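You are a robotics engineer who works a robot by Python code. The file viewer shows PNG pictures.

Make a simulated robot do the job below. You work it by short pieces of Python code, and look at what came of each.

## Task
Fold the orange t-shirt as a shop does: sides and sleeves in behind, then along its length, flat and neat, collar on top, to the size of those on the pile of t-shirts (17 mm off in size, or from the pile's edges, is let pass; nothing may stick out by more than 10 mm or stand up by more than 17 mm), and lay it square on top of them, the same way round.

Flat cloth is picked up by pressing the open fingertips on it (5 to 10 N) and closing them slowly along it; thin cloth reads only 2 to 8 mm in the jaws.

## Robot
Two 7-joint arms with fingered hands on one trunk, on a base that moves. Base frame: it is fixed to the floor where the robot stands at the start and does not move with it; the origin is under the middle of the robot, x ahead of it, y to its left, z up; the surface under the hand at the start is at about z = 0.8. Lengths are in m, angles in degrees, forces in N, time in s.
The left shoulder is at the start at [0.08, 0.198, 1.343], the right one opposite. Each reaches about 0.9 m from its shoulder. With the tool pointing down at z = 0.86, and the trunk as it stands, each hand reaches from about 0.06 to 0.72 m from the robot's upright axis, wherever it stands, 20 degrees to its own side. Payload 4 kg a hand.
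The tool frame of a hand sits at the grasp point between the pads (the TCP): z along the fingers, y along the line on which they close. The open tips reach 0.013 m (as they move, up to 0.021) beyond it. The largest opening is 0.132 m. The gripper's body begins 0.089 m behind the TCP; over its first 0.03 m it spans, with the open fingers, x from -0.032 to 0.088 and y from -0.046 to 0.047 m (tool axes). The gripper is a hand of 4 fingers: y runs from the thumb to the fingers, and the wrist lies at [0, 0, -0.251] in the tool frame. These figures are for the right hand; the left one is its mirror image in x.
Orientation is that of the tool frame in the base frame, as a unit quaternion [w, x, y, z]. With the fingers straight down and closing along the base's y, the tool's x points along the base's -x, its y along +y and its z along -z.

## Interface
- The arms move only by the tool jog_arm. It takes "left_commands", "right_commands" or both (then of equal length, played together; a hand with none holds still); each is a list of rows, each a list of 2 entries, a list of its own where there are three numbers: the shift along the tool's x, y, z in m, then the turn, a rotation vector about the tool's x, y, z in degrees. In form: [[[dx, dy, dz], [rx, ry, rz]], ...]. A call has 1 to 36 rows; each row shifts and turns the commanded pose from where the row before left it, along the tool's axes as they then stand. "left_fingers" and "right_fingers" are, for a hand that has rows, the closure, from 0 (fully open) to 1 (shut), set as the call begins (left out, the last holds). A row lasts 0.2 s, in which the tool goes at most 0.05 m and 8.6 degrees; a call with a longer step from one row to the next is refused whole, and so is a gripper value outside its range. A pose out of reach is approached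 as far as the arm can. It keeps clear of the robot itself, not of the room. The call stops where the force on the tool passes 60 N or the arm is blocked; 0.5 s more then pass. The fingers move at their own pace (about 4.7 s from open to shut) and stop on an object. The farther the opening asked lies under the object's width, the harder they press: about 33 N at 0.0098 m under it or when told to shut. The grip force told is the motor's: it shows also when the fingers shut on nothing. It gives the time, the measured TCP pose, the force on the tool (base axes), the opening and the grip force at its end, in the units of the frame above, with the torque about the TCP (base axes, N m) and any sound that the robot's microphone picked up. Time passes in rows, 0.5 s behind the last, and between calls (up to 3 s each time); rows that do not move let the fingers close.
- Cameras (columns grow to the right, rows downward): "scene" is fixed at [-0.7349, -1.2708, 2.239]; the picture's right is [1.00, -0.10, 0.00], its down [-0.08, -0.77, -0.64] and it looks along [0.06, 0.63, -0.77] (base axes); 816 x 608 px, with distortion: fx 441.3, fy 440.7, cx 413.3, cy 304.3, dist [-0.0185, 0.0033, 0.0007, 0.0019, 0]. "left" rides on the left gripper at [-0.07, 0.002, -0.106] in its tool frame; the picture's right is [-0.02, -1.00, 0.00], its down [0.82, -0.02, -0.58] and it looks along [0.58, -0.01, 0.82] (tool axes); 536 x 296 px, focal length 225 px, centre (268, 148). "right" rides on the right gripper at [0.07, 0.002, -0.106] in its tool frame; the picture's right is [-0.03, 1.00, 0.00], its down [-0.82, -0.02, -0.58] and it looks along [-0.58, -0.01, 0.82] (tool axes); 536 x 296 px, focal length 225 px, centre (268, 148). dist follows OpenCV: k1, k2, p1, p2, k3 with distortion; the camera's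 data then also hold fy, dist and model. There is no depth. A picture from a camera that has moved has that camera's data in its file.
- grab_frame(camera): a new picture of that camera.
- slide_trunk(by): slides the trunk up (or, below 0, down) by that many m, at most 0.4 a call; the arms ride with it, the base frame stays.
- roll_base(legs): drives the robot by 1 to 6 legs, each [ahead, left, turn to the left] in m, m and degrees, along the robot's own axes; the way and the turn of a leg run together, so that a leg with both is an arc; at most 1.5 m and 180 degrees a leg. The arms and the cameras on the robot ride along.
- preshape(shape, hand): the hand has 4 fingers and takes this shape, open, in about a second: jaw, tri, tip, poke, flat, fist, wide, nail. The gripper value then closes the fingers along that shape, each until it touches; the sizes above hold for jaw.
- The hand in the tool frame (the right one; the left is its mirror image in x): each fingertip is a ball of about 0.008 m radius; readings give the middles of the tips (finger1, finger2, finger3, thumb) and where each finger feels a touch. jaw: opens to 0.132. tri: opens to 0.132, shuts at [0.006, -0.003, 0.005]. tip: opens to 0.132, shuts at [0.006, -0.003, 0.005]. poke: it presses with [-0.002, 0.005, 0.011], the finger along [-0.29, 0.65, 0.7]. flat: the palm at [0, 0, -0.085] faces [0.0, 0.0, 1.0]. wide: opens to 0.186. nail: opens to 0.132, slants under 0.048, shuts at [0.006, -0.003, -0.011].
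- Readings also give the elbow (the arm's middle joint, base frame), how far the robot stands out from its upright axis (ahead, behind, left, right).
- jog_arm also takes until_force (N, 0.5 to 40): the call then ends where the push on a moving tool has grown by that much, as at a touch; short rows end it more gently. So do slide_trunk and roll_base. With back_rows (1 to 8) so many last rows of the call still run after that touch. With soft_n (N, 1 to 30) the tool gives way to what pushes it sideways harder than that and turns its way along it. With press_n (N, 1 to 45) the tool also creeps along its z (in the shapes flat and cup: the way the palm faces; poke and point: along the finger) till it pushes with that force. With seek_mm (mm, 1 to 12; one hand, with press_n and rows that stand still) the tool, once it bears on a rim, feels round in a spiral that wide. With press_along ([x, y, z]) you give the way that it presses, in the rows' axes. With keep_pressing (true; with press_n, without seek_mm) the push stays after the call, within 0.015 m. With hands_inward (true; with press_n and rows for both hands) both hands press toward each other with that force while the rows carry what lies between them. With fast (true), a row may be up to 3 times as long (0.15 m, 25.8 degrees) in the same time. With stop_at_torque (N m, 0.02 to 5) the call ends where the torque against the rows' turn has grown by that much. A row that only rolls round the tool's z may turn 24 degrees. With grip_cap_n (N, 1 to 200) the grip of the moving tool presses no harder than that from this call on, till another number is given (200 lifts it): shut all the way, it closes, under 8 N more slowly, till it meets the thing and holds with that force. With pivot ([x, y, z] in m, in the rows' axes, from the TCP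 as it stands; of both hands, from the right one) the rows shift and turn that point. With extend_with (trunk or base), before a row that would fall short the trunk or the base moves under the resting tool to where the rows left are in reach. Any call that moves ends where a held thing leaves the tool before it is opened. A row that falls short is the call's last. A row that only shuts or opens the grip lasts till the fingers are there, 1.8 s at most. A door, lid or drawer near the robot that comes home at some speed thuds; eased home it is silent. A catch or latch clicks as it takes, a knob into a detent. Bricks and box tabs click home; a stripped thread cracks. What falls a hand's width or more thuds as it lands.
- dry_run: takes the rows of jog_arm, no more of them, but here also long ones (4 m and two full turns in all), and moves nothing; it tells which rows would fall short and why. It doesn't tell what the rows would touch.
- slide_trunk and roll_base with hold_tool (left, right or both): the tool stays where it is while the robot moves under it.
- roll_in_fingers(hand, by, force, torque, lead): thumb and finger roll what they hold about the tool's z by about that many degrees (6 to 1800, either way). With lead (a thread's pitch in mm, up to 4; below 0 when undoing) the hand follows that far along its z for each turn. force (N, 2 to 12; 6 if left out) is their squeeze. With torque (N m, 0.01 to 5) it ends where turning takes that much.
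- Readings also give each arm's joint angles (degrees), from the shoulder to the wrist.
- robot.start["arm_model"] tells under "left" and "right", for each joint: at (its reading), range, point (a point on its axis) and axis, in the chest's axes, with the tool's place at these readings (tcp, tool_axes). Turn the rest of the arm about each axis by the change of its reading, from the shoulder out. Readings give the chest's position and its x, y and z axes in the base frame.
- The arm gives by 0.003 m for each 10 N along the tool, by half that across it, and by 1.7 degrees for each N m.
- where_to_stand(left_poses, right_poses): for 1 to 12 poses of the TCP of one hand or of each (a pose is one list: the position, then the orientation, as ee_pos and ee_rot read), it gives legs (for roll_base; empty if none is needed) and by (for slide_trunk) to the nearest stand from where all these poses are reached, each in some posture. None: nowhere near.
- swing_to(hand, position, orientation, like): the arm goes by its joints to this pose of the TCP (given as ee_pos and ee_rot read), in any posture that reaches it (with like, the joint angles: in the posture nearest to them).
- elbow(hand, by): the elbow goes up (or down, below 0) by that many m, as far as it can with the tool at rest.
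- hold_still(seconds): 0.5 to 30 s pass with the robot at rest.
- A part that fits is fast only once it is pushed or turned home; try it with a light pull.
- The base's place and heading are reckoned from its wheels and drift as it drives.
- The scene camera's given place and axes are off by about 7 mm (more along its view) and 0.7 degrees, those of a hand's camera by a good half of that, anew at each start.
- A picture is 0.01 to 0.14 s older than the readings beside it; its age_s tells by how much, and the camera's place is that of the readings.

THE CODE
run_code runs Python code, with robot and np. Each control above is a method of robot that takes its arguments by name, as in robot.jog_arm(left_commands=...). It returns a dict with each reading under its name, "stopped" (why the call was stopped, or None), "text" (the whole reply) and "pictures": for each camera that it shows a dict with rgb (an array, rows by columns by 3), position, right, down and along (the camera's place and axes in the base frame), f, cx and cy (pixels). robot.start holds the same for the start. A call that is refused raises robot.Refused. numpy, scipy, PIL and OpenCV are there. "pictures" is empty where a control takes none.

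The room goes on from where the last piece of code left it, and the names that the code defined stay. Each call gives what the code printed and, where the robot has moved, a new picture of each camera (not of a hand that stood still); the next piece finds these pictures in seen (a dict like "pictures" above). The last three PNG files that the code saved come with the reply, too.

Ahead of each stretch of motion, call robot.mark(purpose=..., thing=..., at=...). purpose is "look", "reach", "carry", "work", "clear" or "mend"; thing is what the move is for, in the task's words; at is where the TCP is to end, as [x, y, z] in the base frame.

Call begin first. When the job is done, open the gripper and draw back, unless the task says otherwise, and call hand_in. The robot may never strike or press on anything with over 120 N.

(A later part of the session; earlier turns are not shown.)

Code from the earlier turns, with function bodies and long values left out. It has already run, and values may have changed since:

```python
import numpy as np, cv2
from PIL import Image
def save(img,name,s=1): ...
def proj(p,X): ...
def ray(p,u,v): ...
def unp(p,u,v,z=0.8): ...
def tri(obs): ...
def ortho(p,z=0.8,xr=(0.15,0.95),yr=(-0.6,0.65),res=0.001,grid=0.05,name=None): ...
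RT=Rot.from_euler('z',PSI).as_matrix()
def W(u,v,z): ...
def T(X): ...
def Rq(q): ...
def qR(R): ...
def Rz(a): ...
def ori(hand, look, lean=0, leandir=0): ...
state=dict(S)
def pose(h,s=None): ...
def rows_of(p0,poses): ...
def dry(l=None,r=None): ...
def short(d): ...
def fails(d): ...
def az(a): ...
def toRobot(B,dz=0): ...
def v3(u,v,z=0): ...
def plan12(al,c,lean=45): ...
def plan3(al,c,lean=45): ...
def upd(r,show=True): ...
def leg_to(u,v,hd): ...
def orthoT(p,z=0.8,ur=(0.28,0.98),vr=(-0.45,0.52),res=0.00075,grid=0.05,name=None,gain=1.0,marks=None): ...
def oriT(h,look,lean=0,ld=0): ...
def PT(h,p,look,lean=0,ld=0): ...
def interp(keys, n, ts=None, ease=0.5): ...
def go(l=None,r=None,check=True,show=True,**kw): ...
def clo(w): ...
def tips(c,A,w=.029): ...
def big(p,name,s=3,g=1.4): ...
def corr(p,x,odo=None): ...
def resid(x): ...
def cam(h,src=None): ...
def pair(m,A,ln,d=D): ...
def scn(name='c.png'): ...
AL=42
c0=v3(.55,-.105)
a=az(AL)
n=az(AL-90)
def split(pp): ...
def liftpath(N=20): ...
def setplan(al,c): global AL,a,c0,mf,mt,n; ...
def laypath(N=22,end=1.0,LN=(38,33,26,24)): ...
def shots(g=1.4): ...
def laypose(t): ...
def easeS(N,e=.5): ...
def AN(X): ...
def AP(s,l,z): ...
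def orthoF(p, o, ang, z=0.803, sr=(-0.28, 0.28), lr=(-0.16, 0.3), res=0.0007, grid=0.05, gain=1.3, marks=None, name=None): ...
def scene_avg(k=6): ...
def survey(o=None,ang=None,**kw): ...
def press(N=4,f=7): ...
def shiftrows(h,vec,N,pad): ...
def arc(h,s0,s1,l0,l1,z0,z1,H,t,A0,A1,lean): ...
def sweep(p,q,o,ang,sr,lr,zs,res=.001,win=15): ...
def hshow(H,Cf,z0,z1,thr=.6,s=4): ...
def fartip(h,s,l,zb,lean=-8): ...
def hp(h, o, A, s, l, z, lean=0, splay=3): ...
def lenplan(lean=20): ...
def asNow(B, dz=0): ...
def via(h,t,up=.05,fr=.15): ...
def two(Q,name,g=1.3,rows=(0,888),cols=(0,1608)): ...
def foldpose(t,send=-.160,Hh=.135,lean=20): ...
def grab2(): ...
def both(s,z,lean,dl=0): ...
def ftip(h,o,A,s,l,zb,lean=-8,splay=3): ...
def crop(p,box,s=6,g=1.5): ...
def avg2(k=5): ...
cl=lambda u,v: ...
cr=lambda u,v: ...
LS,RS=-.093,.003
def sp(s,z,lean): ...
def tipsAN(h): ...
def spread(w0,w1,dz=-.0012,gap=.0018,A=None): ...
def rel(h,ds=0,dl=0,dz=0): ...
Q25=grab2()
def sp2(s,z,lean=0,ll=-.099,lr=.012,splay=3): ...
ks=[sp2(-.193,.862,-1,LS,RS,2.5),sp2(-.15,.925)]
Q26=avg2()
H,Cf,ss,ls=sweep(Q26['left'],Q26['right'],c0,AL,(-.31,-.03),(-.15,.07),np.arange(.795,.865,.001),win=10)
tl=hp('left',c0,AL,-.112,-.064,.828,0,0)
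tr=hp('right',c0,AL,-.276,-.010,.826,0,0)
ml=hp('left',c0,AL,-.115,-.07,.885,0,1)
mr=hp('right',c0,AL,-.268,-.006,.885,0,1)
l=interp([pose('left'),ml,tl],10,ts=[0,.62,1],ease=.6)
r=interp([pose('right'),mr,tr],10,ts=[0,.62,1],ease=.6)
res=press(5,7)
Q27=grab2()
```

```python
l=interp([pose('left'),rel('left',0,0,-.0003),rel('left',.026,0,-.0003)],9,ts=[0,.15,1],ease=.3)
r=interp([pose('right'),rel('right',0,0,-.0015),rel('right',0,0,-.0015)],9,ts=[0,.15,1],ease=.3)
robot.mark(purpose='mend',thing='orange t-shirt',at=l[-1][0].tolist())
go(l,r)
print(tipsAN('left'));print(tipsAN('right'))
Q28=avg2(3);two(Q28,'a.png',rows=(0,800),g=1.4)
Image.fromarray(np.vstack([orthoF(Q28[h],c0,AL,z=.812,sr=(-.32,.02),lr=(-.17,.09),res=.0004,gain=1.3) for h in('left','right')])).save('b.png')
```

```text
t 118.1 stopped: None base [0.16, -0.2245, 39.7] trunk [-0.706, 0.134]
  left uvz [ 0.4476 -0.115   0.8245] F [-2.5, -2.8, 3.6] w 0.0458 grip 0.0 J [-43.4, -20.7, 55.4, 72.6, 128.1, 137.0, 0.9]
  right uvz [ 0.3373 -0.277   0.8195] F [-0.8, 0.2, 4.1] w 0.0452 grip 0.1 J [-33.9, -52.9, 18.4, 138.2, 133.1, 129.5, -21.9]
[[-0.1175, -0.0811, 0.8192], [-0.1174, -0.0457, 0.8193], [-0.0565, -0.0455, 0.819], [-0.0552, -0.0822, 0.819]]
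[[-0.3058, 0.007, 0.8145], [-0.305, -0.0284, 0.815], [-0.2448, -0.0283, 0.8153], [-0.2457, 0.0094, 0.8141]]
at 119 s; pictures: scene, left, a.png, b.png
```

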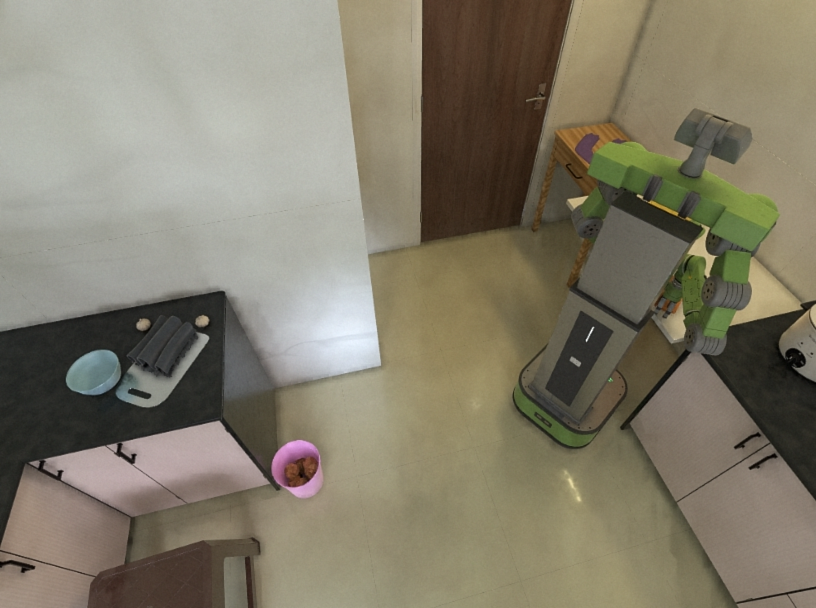

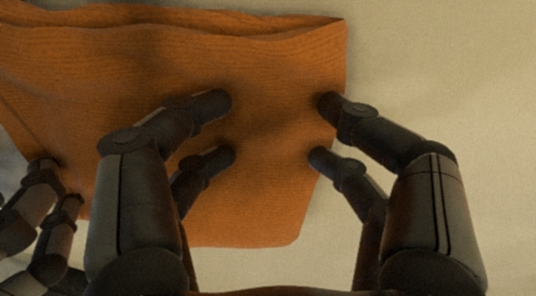

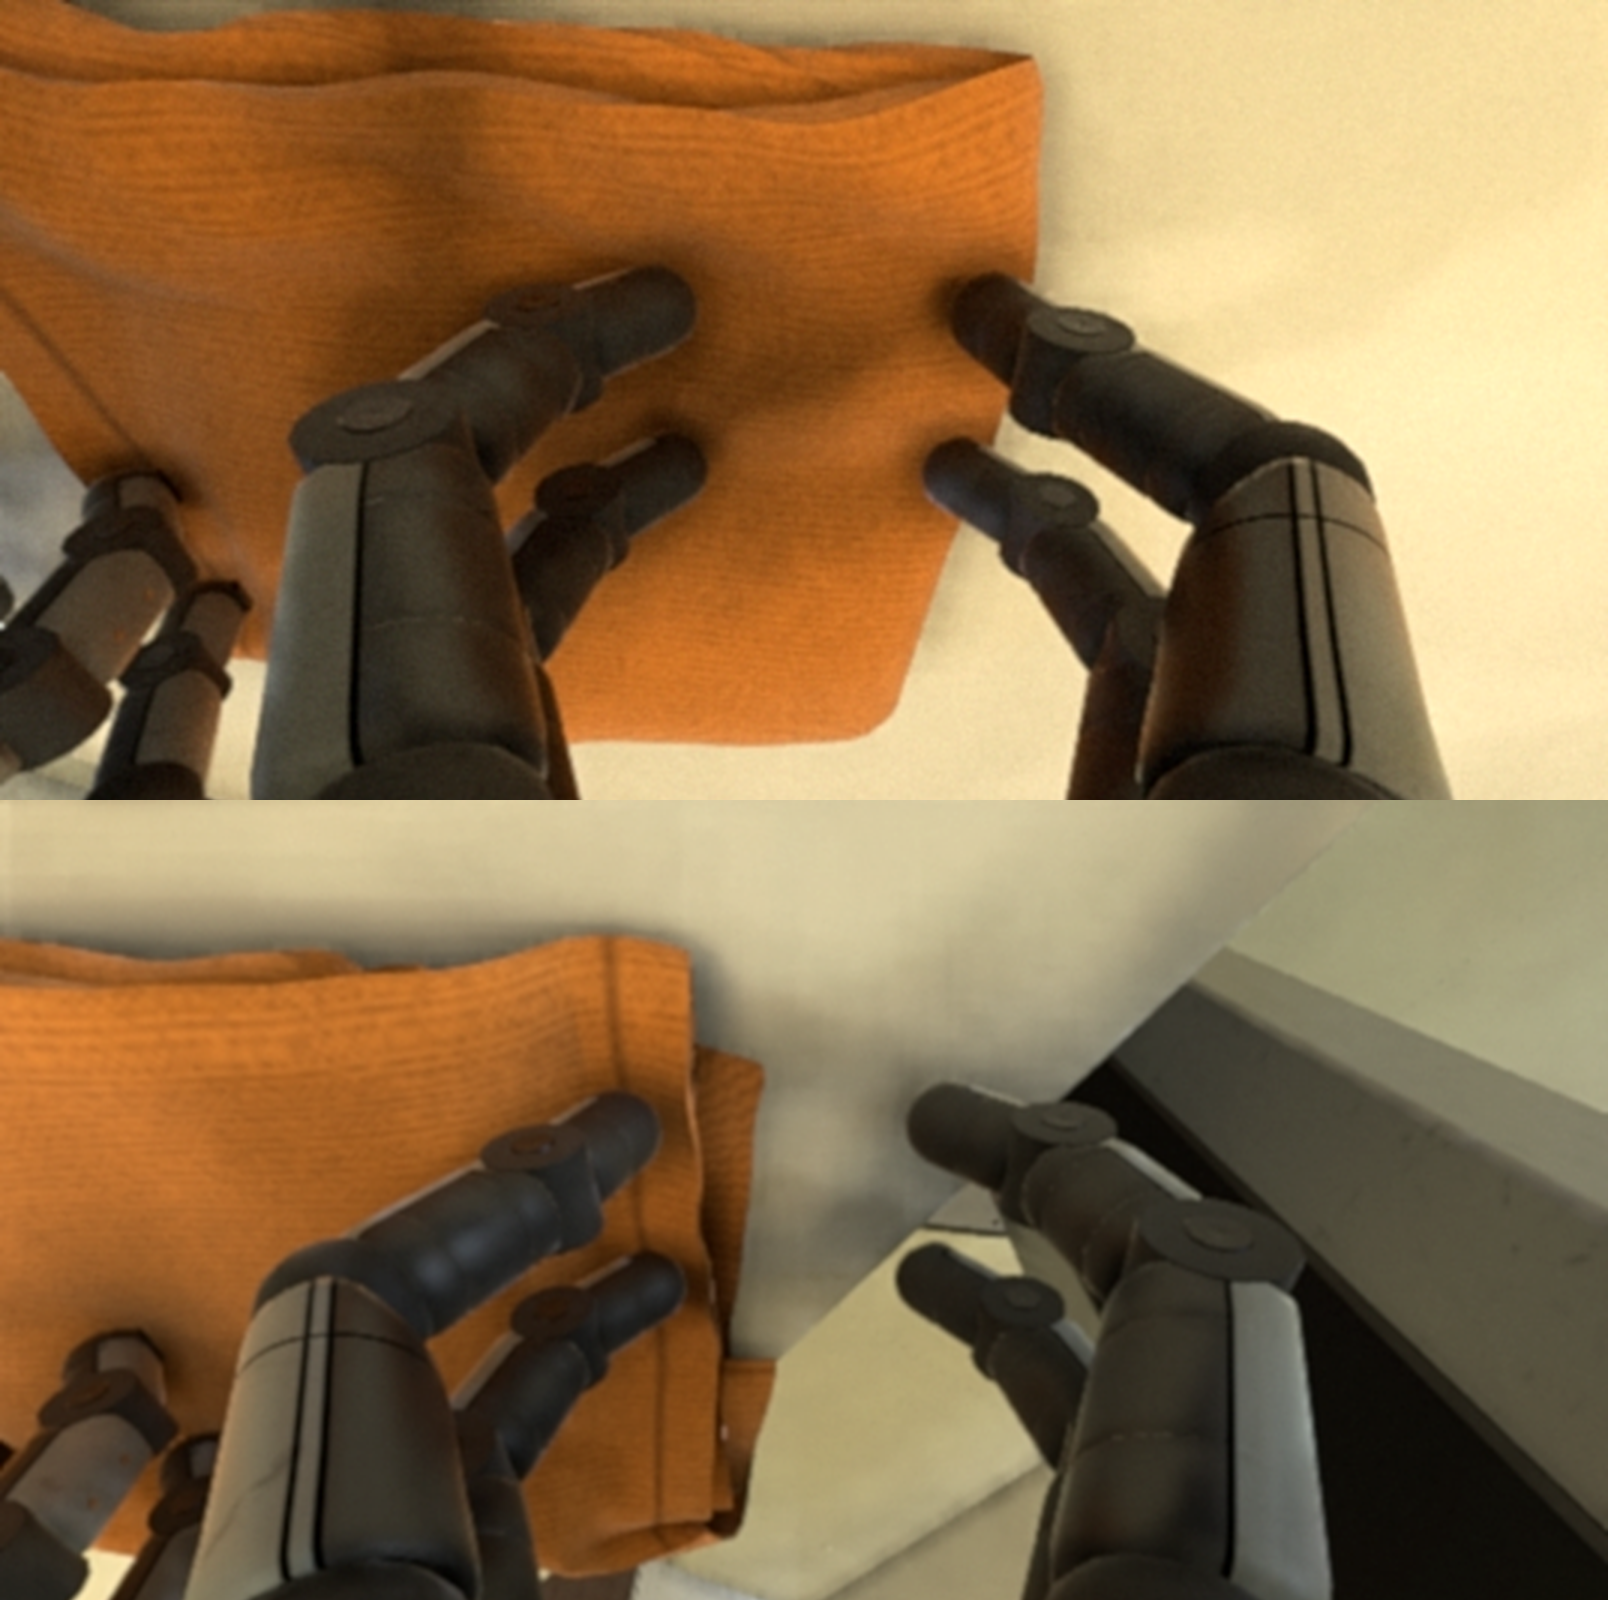

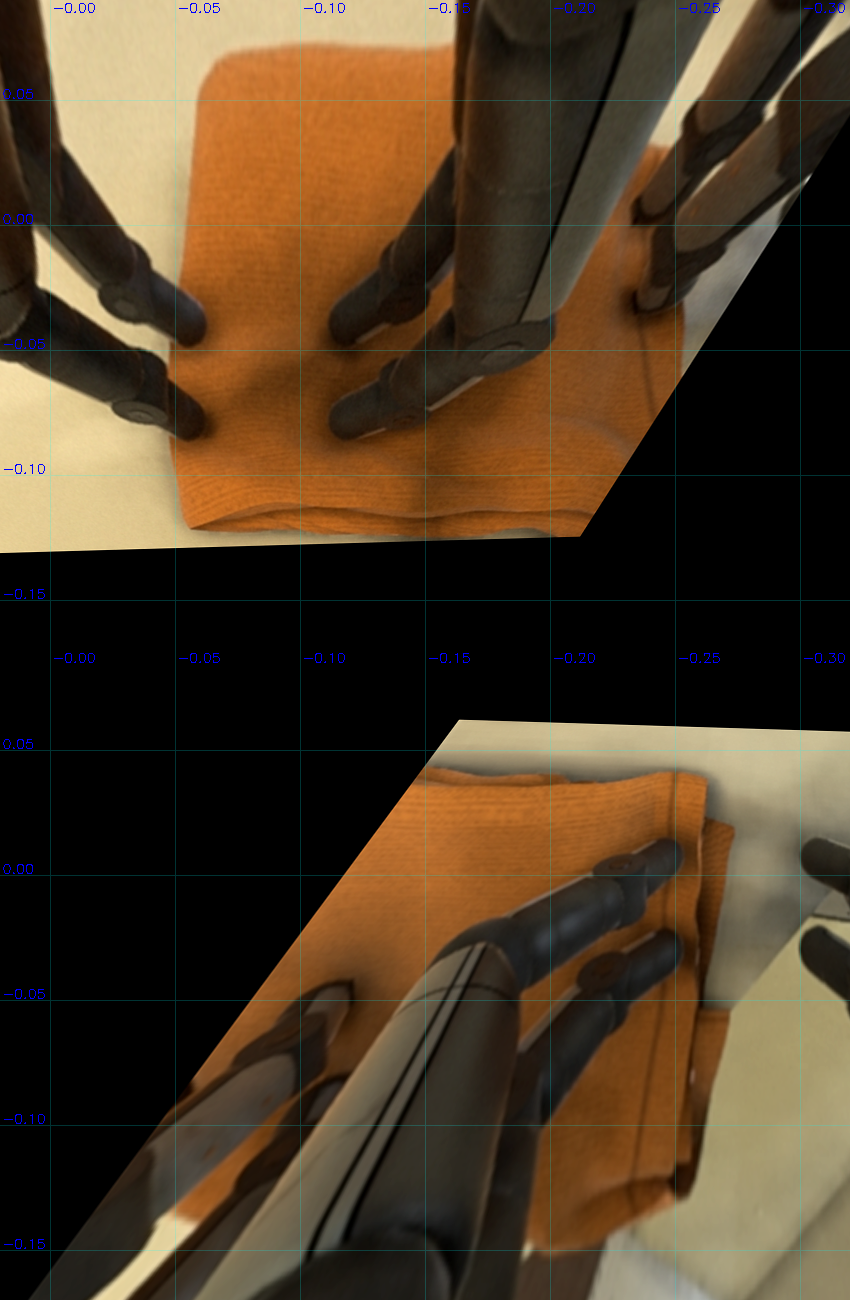

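```python
Q=avg2(3); two(Q,'a.png')
s=scene_avg(); Image.fromarray(s['rgb']).resize((1632,1216),Image.LANCZOS).save('b.png')
print(state['left_joint angles'],state['right_joint angles'],state['robot x, y, heading'],state['stands out'],state['trunk travel left (down, up)'])
```

```text
[-43.4, -20.7, 55.4, 72.6, 128.1, 137.0, 0.9] [-33.9, -52.9, 18.4, 138.2, 133.1, 129.5, -21.9] [0.16, -0.2245, 39.7] [0.42, 0.28, 0.32, 0.38] [-0.706, 0.134]
at 119 s; pictures: a.png, b.png
```

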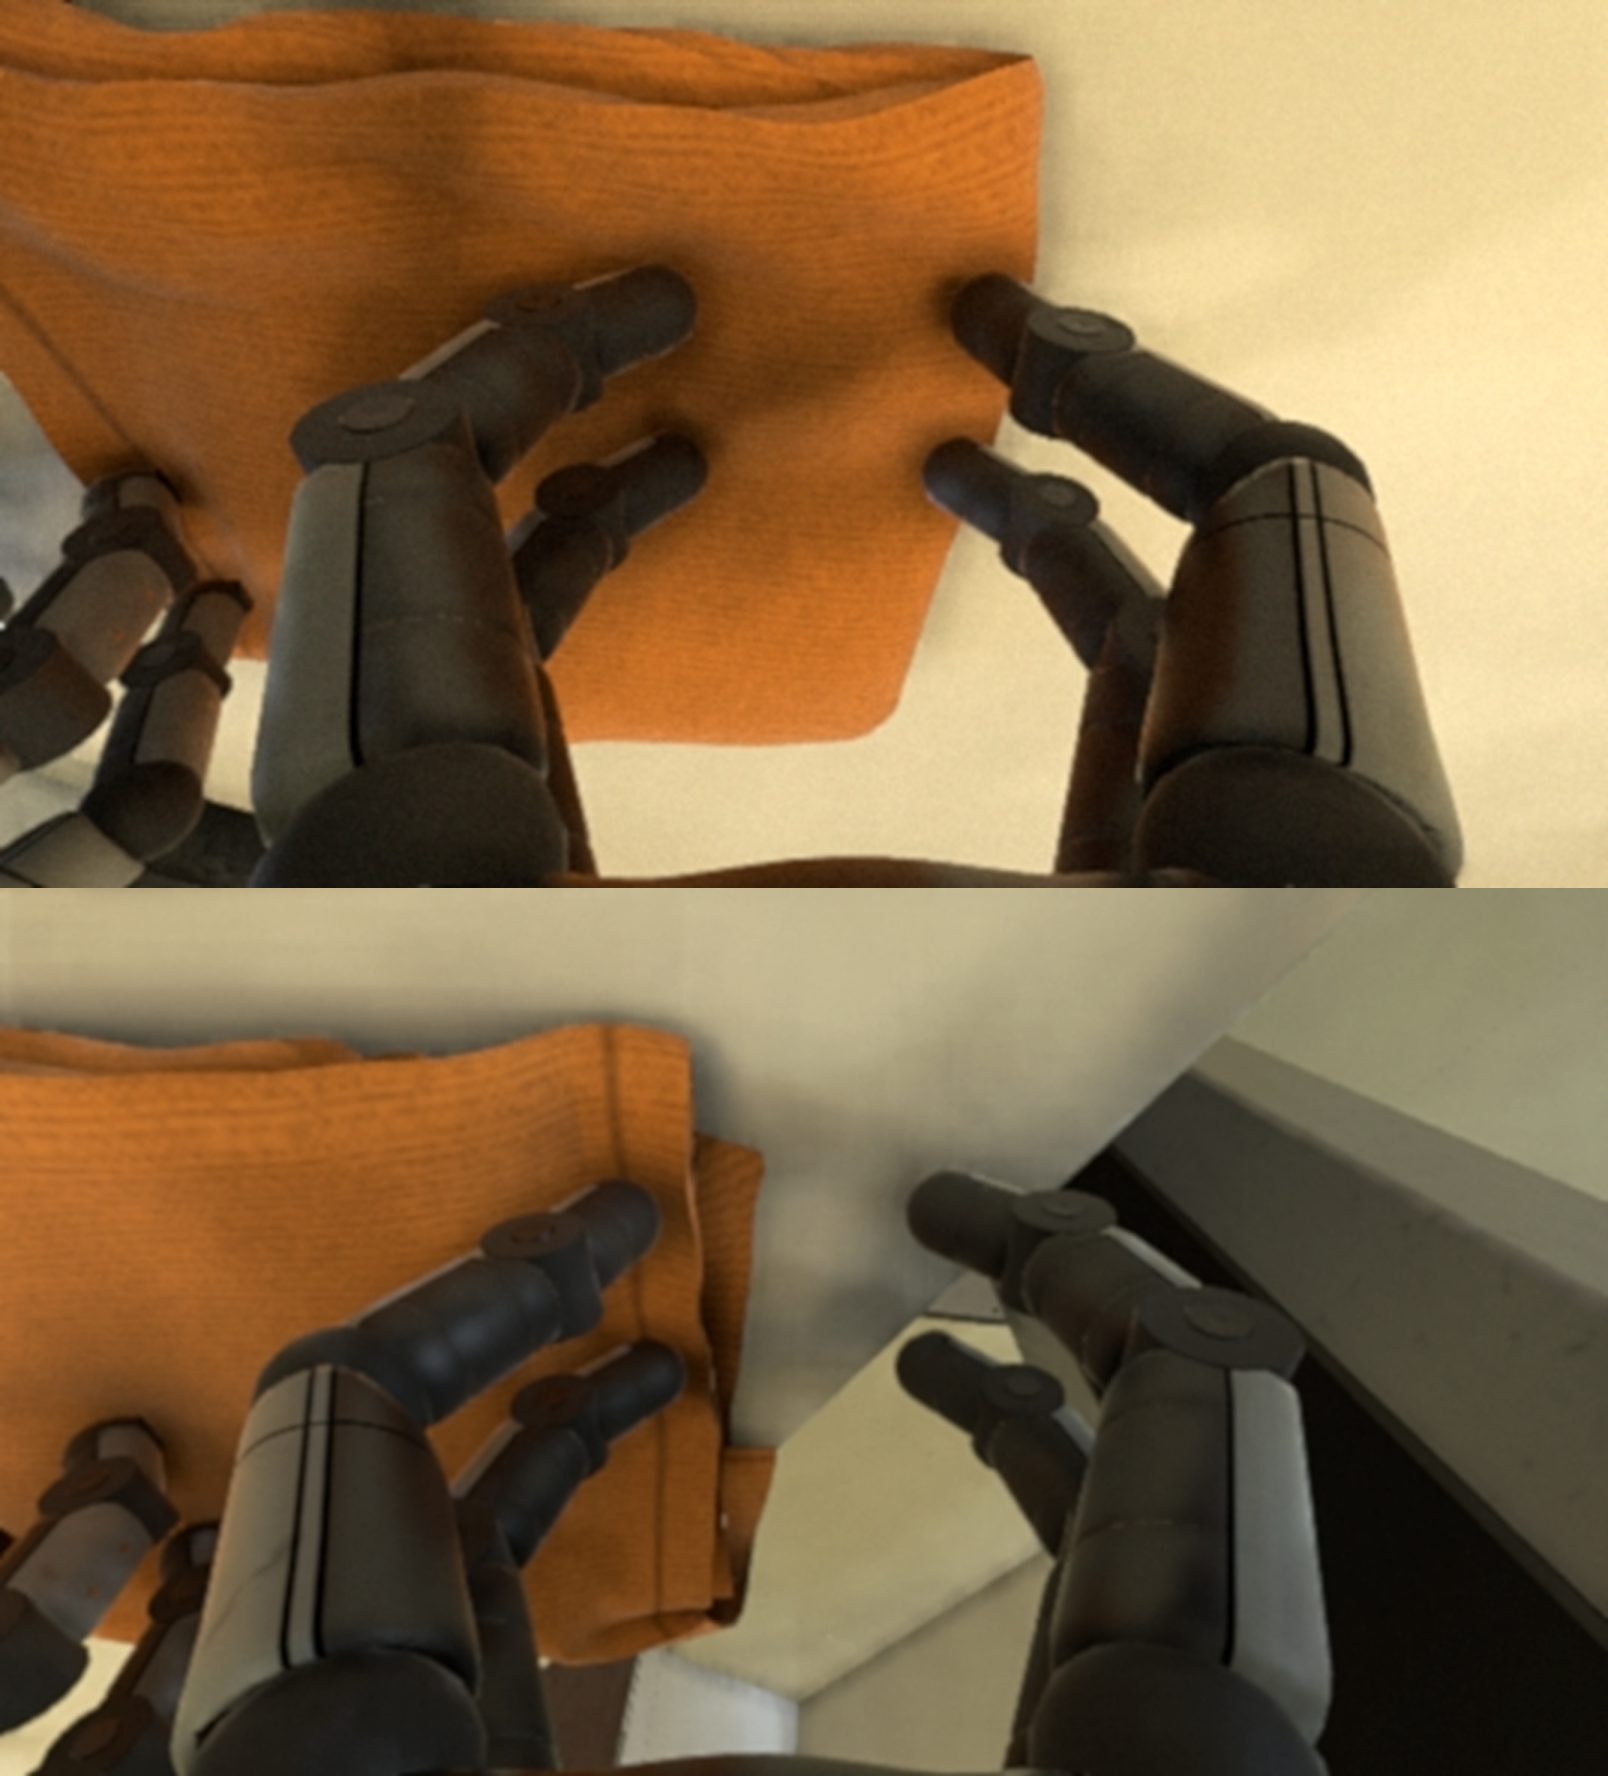

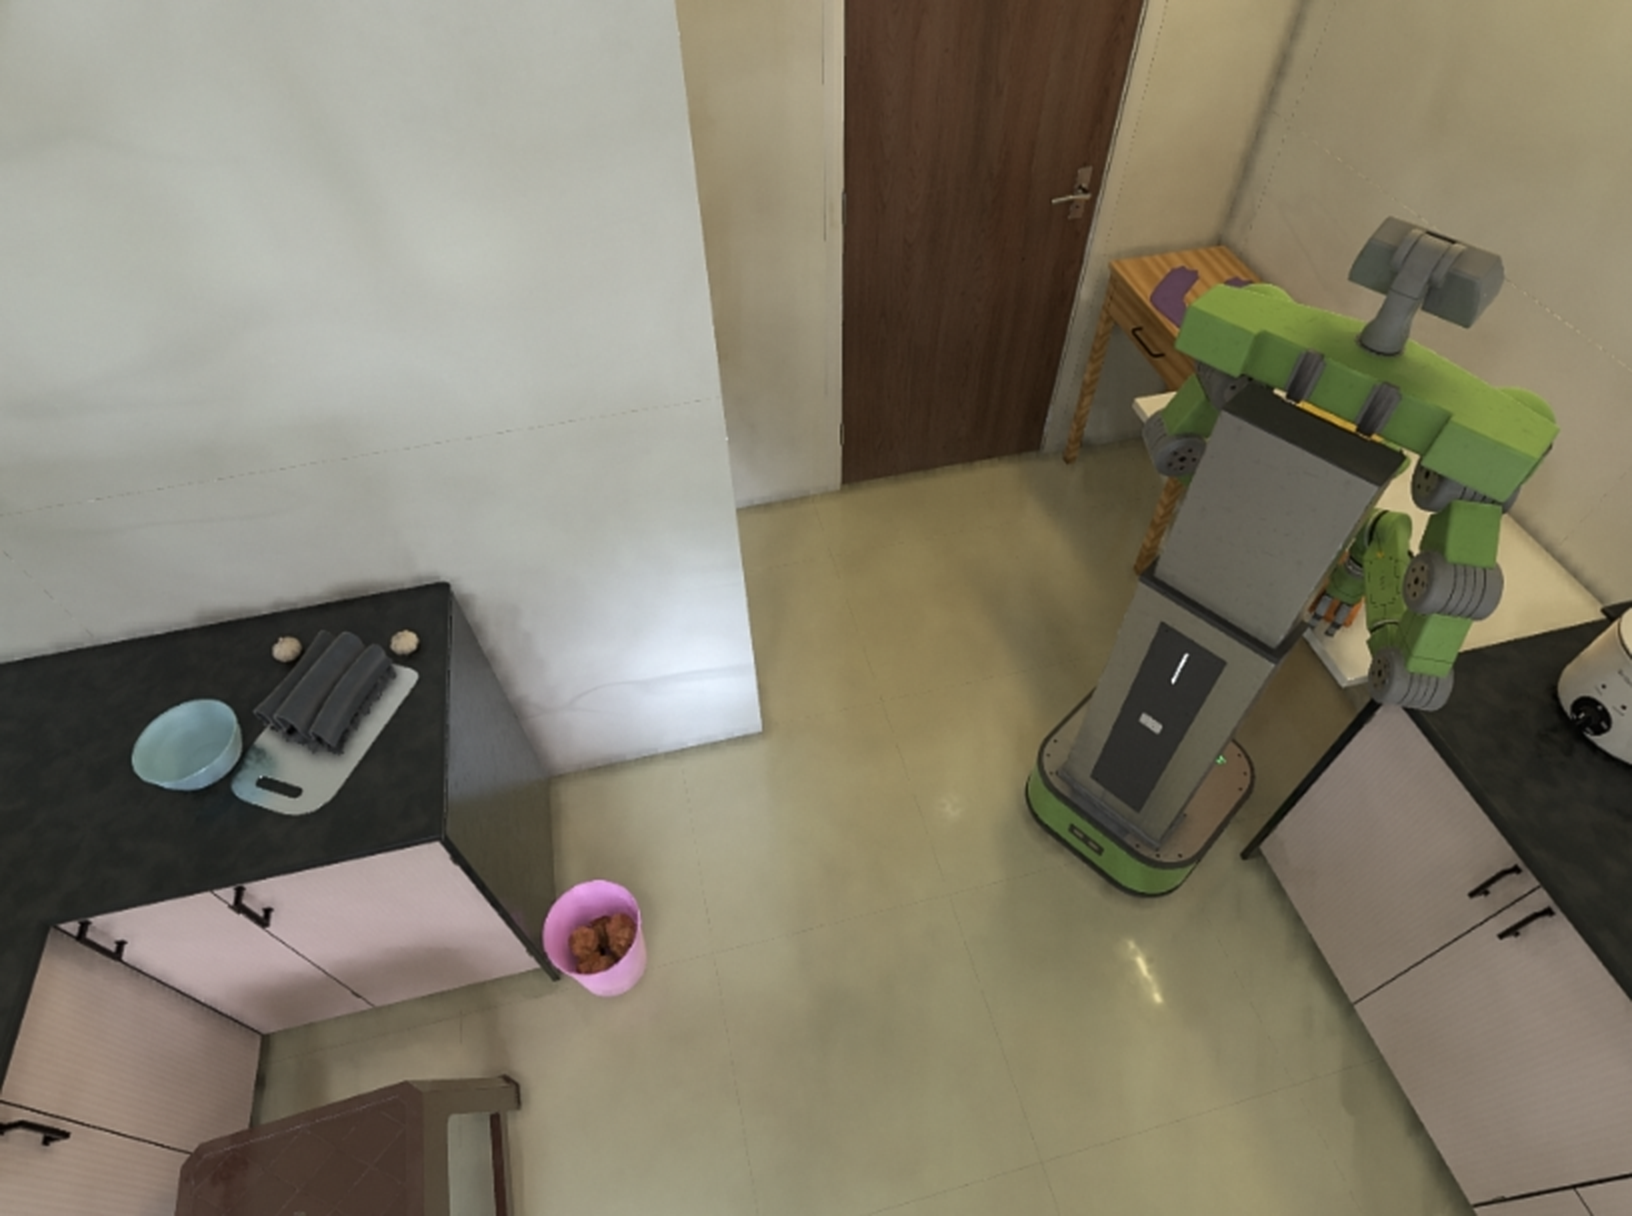

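```python
pl,pr=pose('left'),pose('right')
kl=[pl,rel('left',0,0,.02),rel('left',0.002,-.015,.05),hp('left',c0,AL,-.075,-.099,.885)]
kr=[pr,rel('right',0,0,.02),rel('right',0.04,.012,.056),hp('right',c0,AL,-.075,.022,.885)]
ts=[0,.17,.42,1]
L=interp(kl,11,ts,.3);R=interp(kr,11,ts,.3)
robot.mark(purpose='reach',thing='orange t-shirt',at=R[-1][0].round(3).tolist())
r=go(L,R)
Q=avg2(4); two(Q,'a.png')
orthoF(Q['left'],c0,AL,z=.812,sr=(-.32,.03),lr=(-.18,.10),res=.0004,name='b.png',gain=1.3)
orthoF(Q['right'],c0,AL,z=.812,sr=(-.32,.03),lr=(-.18,.10),res=.0004,name='c.png',gain=1.3)
```

```text
t 121.8 stopped: None base [0.16, -0.2244, 39.7] trunk [-0.706, 0.134]
  left uvz [ 0.4349 -0.0804  0.8842] F [-1.4, 0.4, 1.6] w 0.045 grip 0.1 J [-36.9, -30.4, 67.8, 76.9, 123.3, 146.4, -11.8]
  right uvz [ 0.512  -0.1726  0.8832] F [1.1, -1.0, 0.3] w 0.0463 grip 0.0 J [-9.2, -36.7, 64.4, 88.5, 114.6, 157.7, -67.2]
at 122 s; pictures: scene, right, left, a.png, b.png, c.png
```

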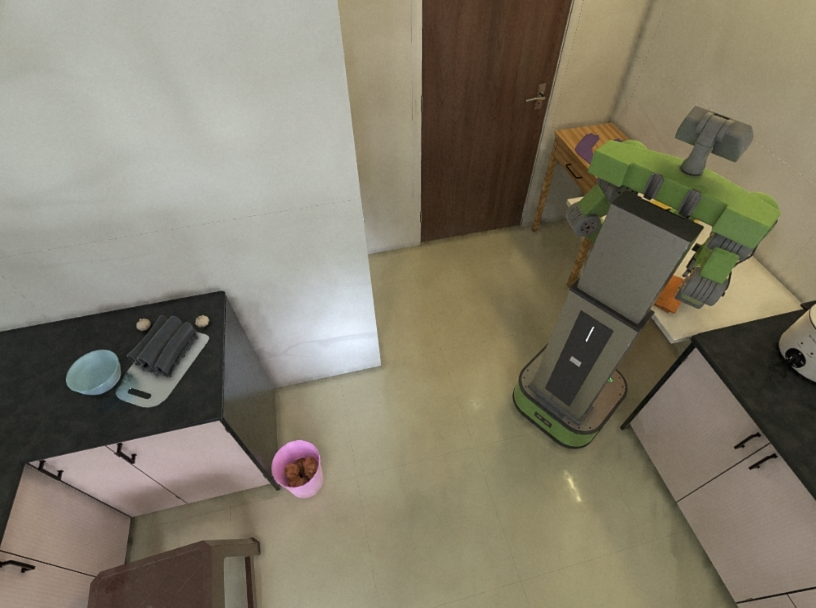

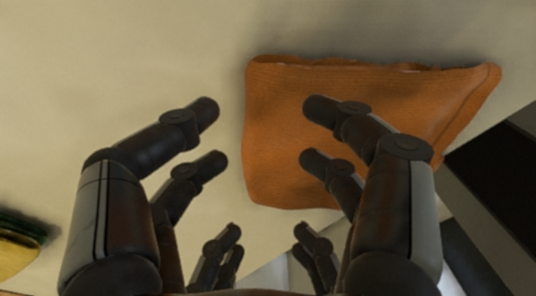

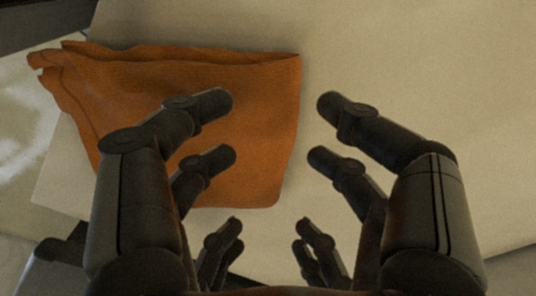

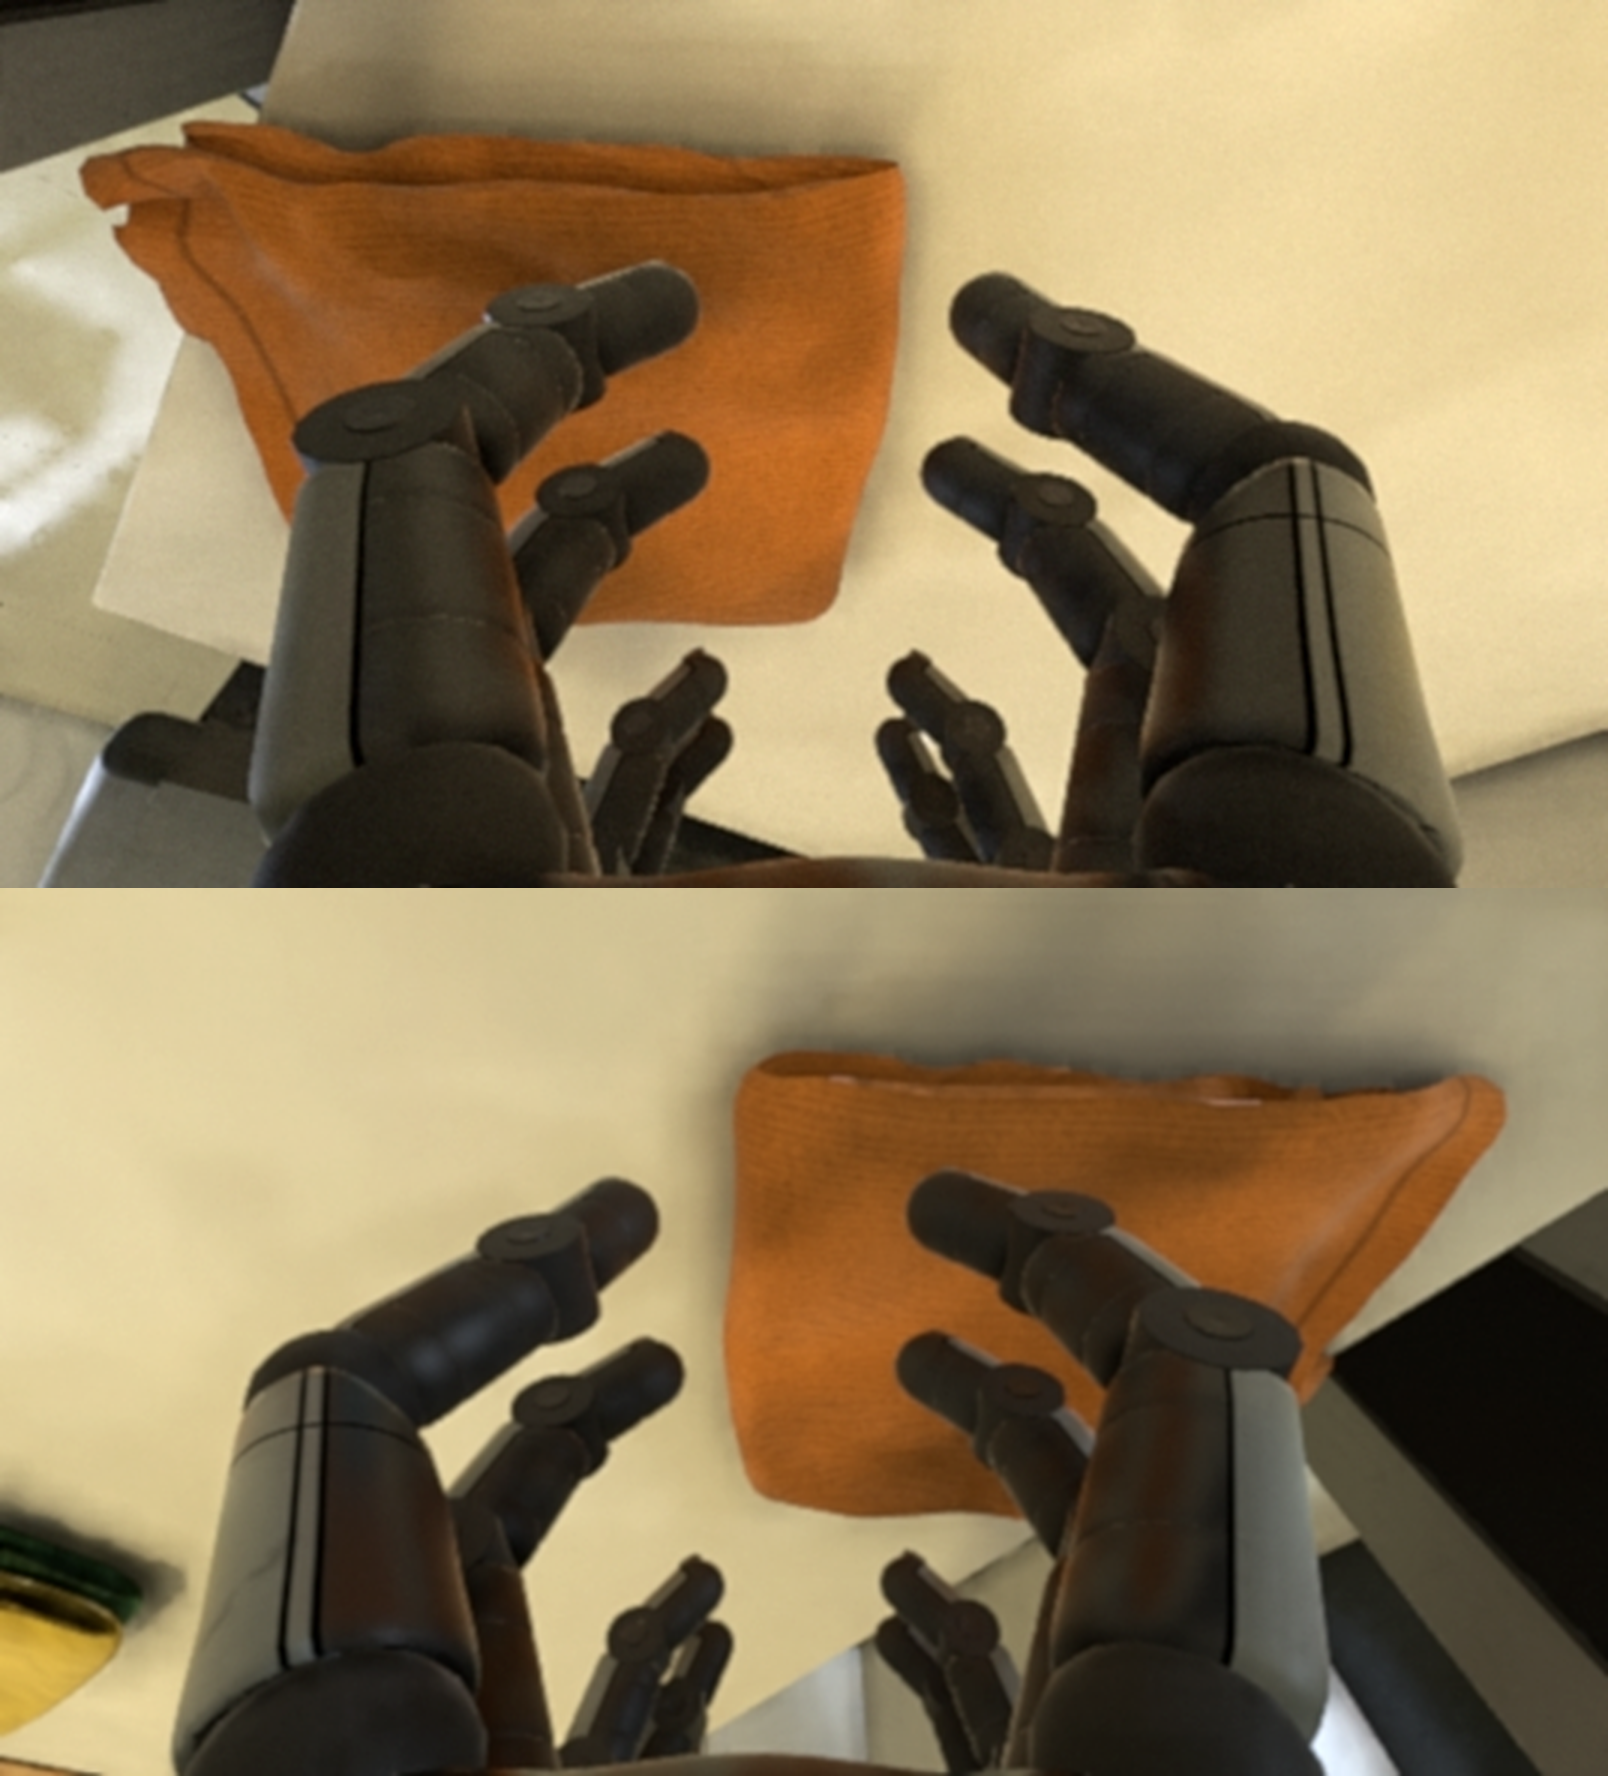

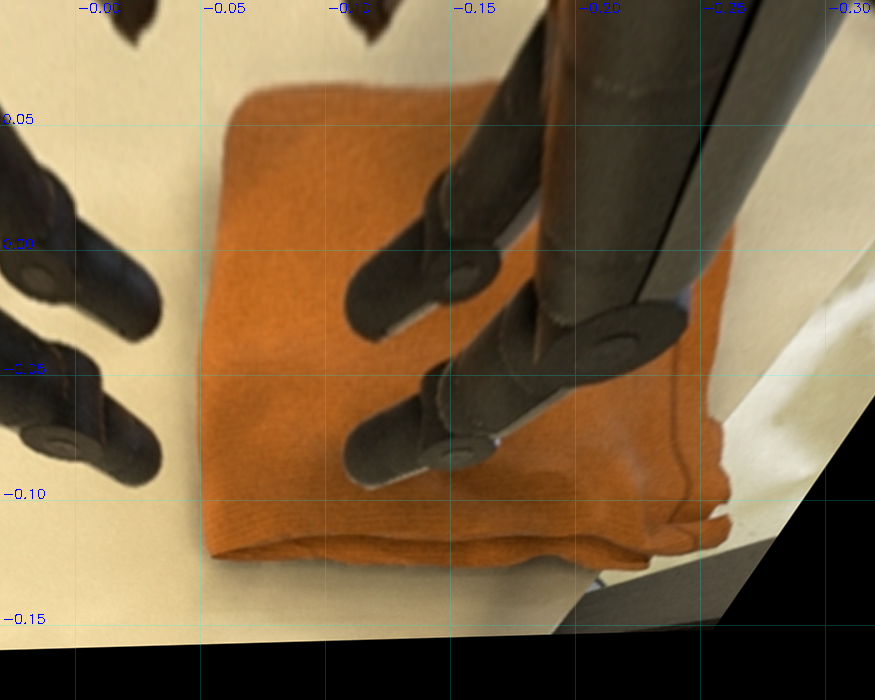

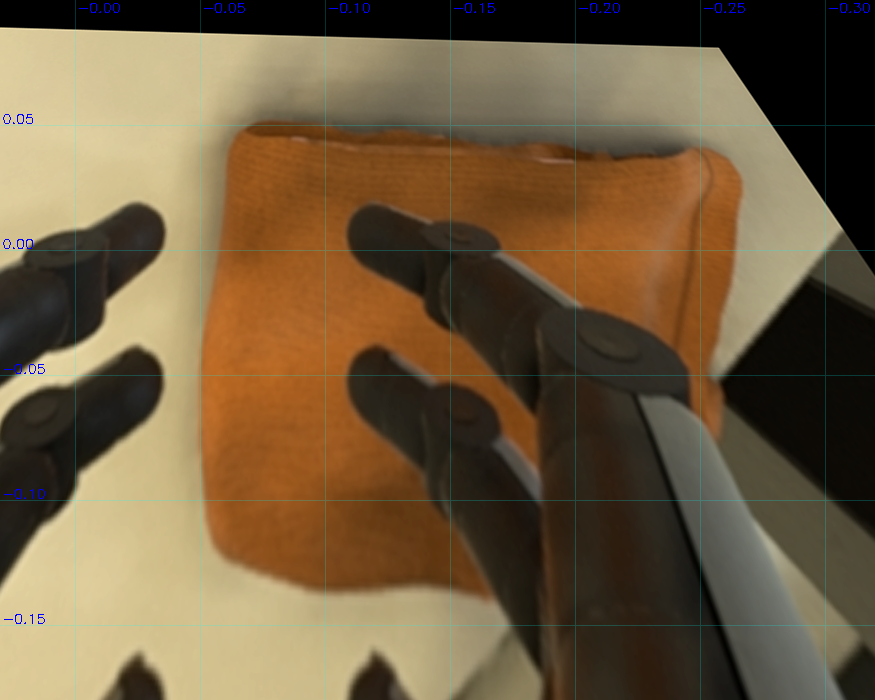

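```python
o2=AP(-.0555,-.0365,0);A2=37.3
ln=-13
def pre(h,z): 
    return hp(h,o2,A2,.012-.0237,(-.059 if h=='left' else .059),z,ln)
L=interp([pose('left'),pre('left',.848),pre('left',.826)],8,[0,.6,1],.5)
R=interp([pose('right'),pre('right',.848),pre('right',.826)],8,[0,.6,1],.5)
for h,P in(('left',L),('right',R)):
    p,Qm=P[-1]
    print(h,[AN(p+Qm@np.array([x,y,.005])).tolist() for x in(.018,-.018) for y in(.0255,-.0255)])
d=dry(L,R);print(short(d))
```

```text
left [[-0.091, -0.079, 0.8278], [-0.0414, -0.0766, 0.8163], [-0.0897, -0.1149, 0.826], [-0.0401, -0.1126, 0.8145]]
right [[-0.097, 0.0383, 0.826], [-0.0473, 0.0407, 0.8145], [-0.0948, 0.0025, 0.8278], [-0.0452, 0.0048, 0.8163]]
every row is in reach
at 122 s; pictures: scene
```

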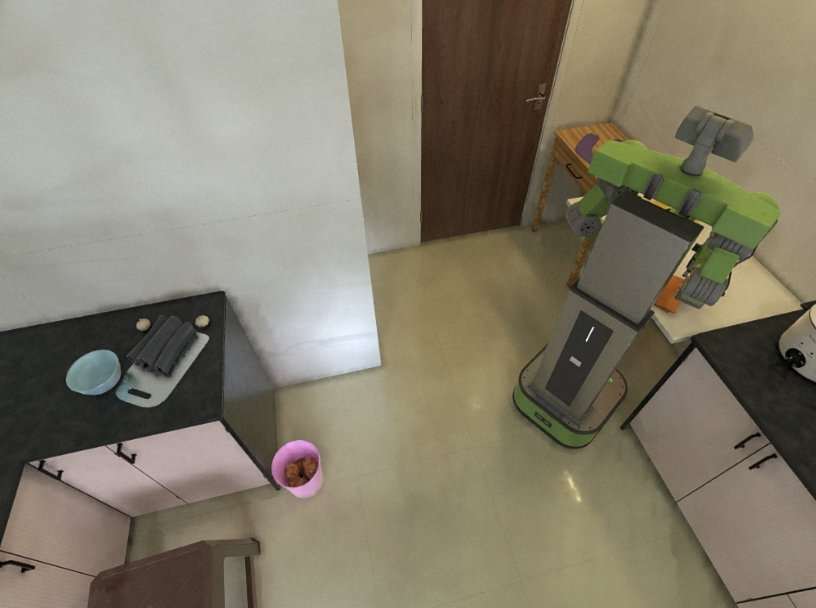

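```python
robot.mark(purpose='reach',thing='orange t-shirt',at=R[-1][0].round(3).tolist())
r=go(L,R,left_fingers=clo(.035),right_fingers=clo(.035))
r=press(4,6)
print(tipsAN('left'),tipsAN('right'))
Q=avg2(4); two(Q,'a.png')
print(r['text'])
```

```text
t 124.0 stopped: None base [0.16, -0.2244, 39.7] trunk [-0.703, 0.137]
  left uvz [ 0.4441 -0.0753  0.8255] F [0.7, 1.3, 0.6] w 0.0351 grip 0.0 J [-30.2, -17.8, 58.3, 62.8, 133.0, 145.3, -17.3]
  right uvz [ 0.516  -0.1692  0.8266] F [-0.6, 1.5, 1.6] w 0.0346 grip 0.1 J [-8.8, -25.4, 60.4, 69.5, 113.0, 160.1, -67.2]
t 125.2 stopped: None base [0.16, -0.2244, 39.7] trunk [-0.709, 0.131]
  left uvz [ 0.4438 -0.0763  0.8208] F [0.2, 1.9, 3.3] w 0.0351 grip 0.1 J [-30.4, -17.5, 57.1, 63.3, 133.8, 144.1, -16.3]
  right uvz [ 0.514  -0.1692  0.8215] F [-0.1, 1.9, 1.8] w 0.0346 grip 0.2 J [-9.0, -25.0, 58.6, 70.5, 113.9, 159.2, -66.2]
[[-0.0898, -0.1153, 0.8207], [-0.0907, -0.0787, 0.8228], [-0.0424, -0.0766, 0.8117], [-0.0417, -0.1126, 0.8091]] [[-0.0972, 0.0368, 0.8212], [-0.0951, 0.001, 0.8236], [-0.0457, 0.0035, 0.8117], [-0.0483, 0.0401, 0.8103]]
t: 125.2
left_ee_pos: [0.4503, -0.0059, 0.8208]
left_ee_rot: [0.114, 0.924, -0.365, -0.017]
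left_ft_force: [0.2, 1.9, 3.3]
left_mean force: [0.43, 1.68, 1.24]
left_ft_torque: [-0.21, 0.01, 0.15]
left_width: 0.0351
left_finger_force: 0.1
left_shape: jaw
left_fingertips: [[-0.0187, 0.0252, 0.0049], [0.0179, 0.025, 0.0046], [0.018, -0.0246, 0.0047], [-0.0181, -0.0244, 0.0055]]
left_touch: [-, -, -, [-0.0231, -0.0282, 0.014]]
left_joint angles: [-30.4, -17.5, 57.1, 63.3, 133.8, 144.1, -16.3]
left_elbow: [0.176, -0.006, 1.033]
right_ee_pos: [0.5341, -0.0867, 0.8215]
right_ee_rot: [0.095, 0.922, -0.37, -0.065]
right_ft_force: [-0.1, 1.9, 1.8]
right_mean force: [-0.28, 1.46, 1.72]
right_ft_torque: [-0.31, -0.14, 0.16]
right_width: 0.0346
right_finger_force: 0.2
right_shape: jaw
right_fingertips: [[0.0177, 0.025, 0.0051], [-0.0182, 0.025, 0.0045], [-0.0178, -0.0259, 0.005], [0.0189, -0.0252, 0.0048]]
right_joint angles: [-9.0, -25.0, 58.6, 70.5, 113.9, 159.2, -66.2]
right_elbow: [0.379, -0.284, 1.027]
left joints allow a turn about the tool's z of: [170.0, -200.0]
right joints allow a turn about the tool's z of: [240.0, -120.0]
trunk travel left (down, up): [-0.709, 0.131]
robot x, y, heading: [0.16, -0.2244, 39.7]
stands out: [0.5, 0.28, 0.3, 0.28]
chest position: [0.1588, -0.2216, 1.2993]
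chest axes: [[0.77, 0.638, -0.0013], [-0.638, 0.77, 0.0002], [0.0011, 0.0007, 1.0]]
at 125 s; pictures: scene, right, left, a.png
```

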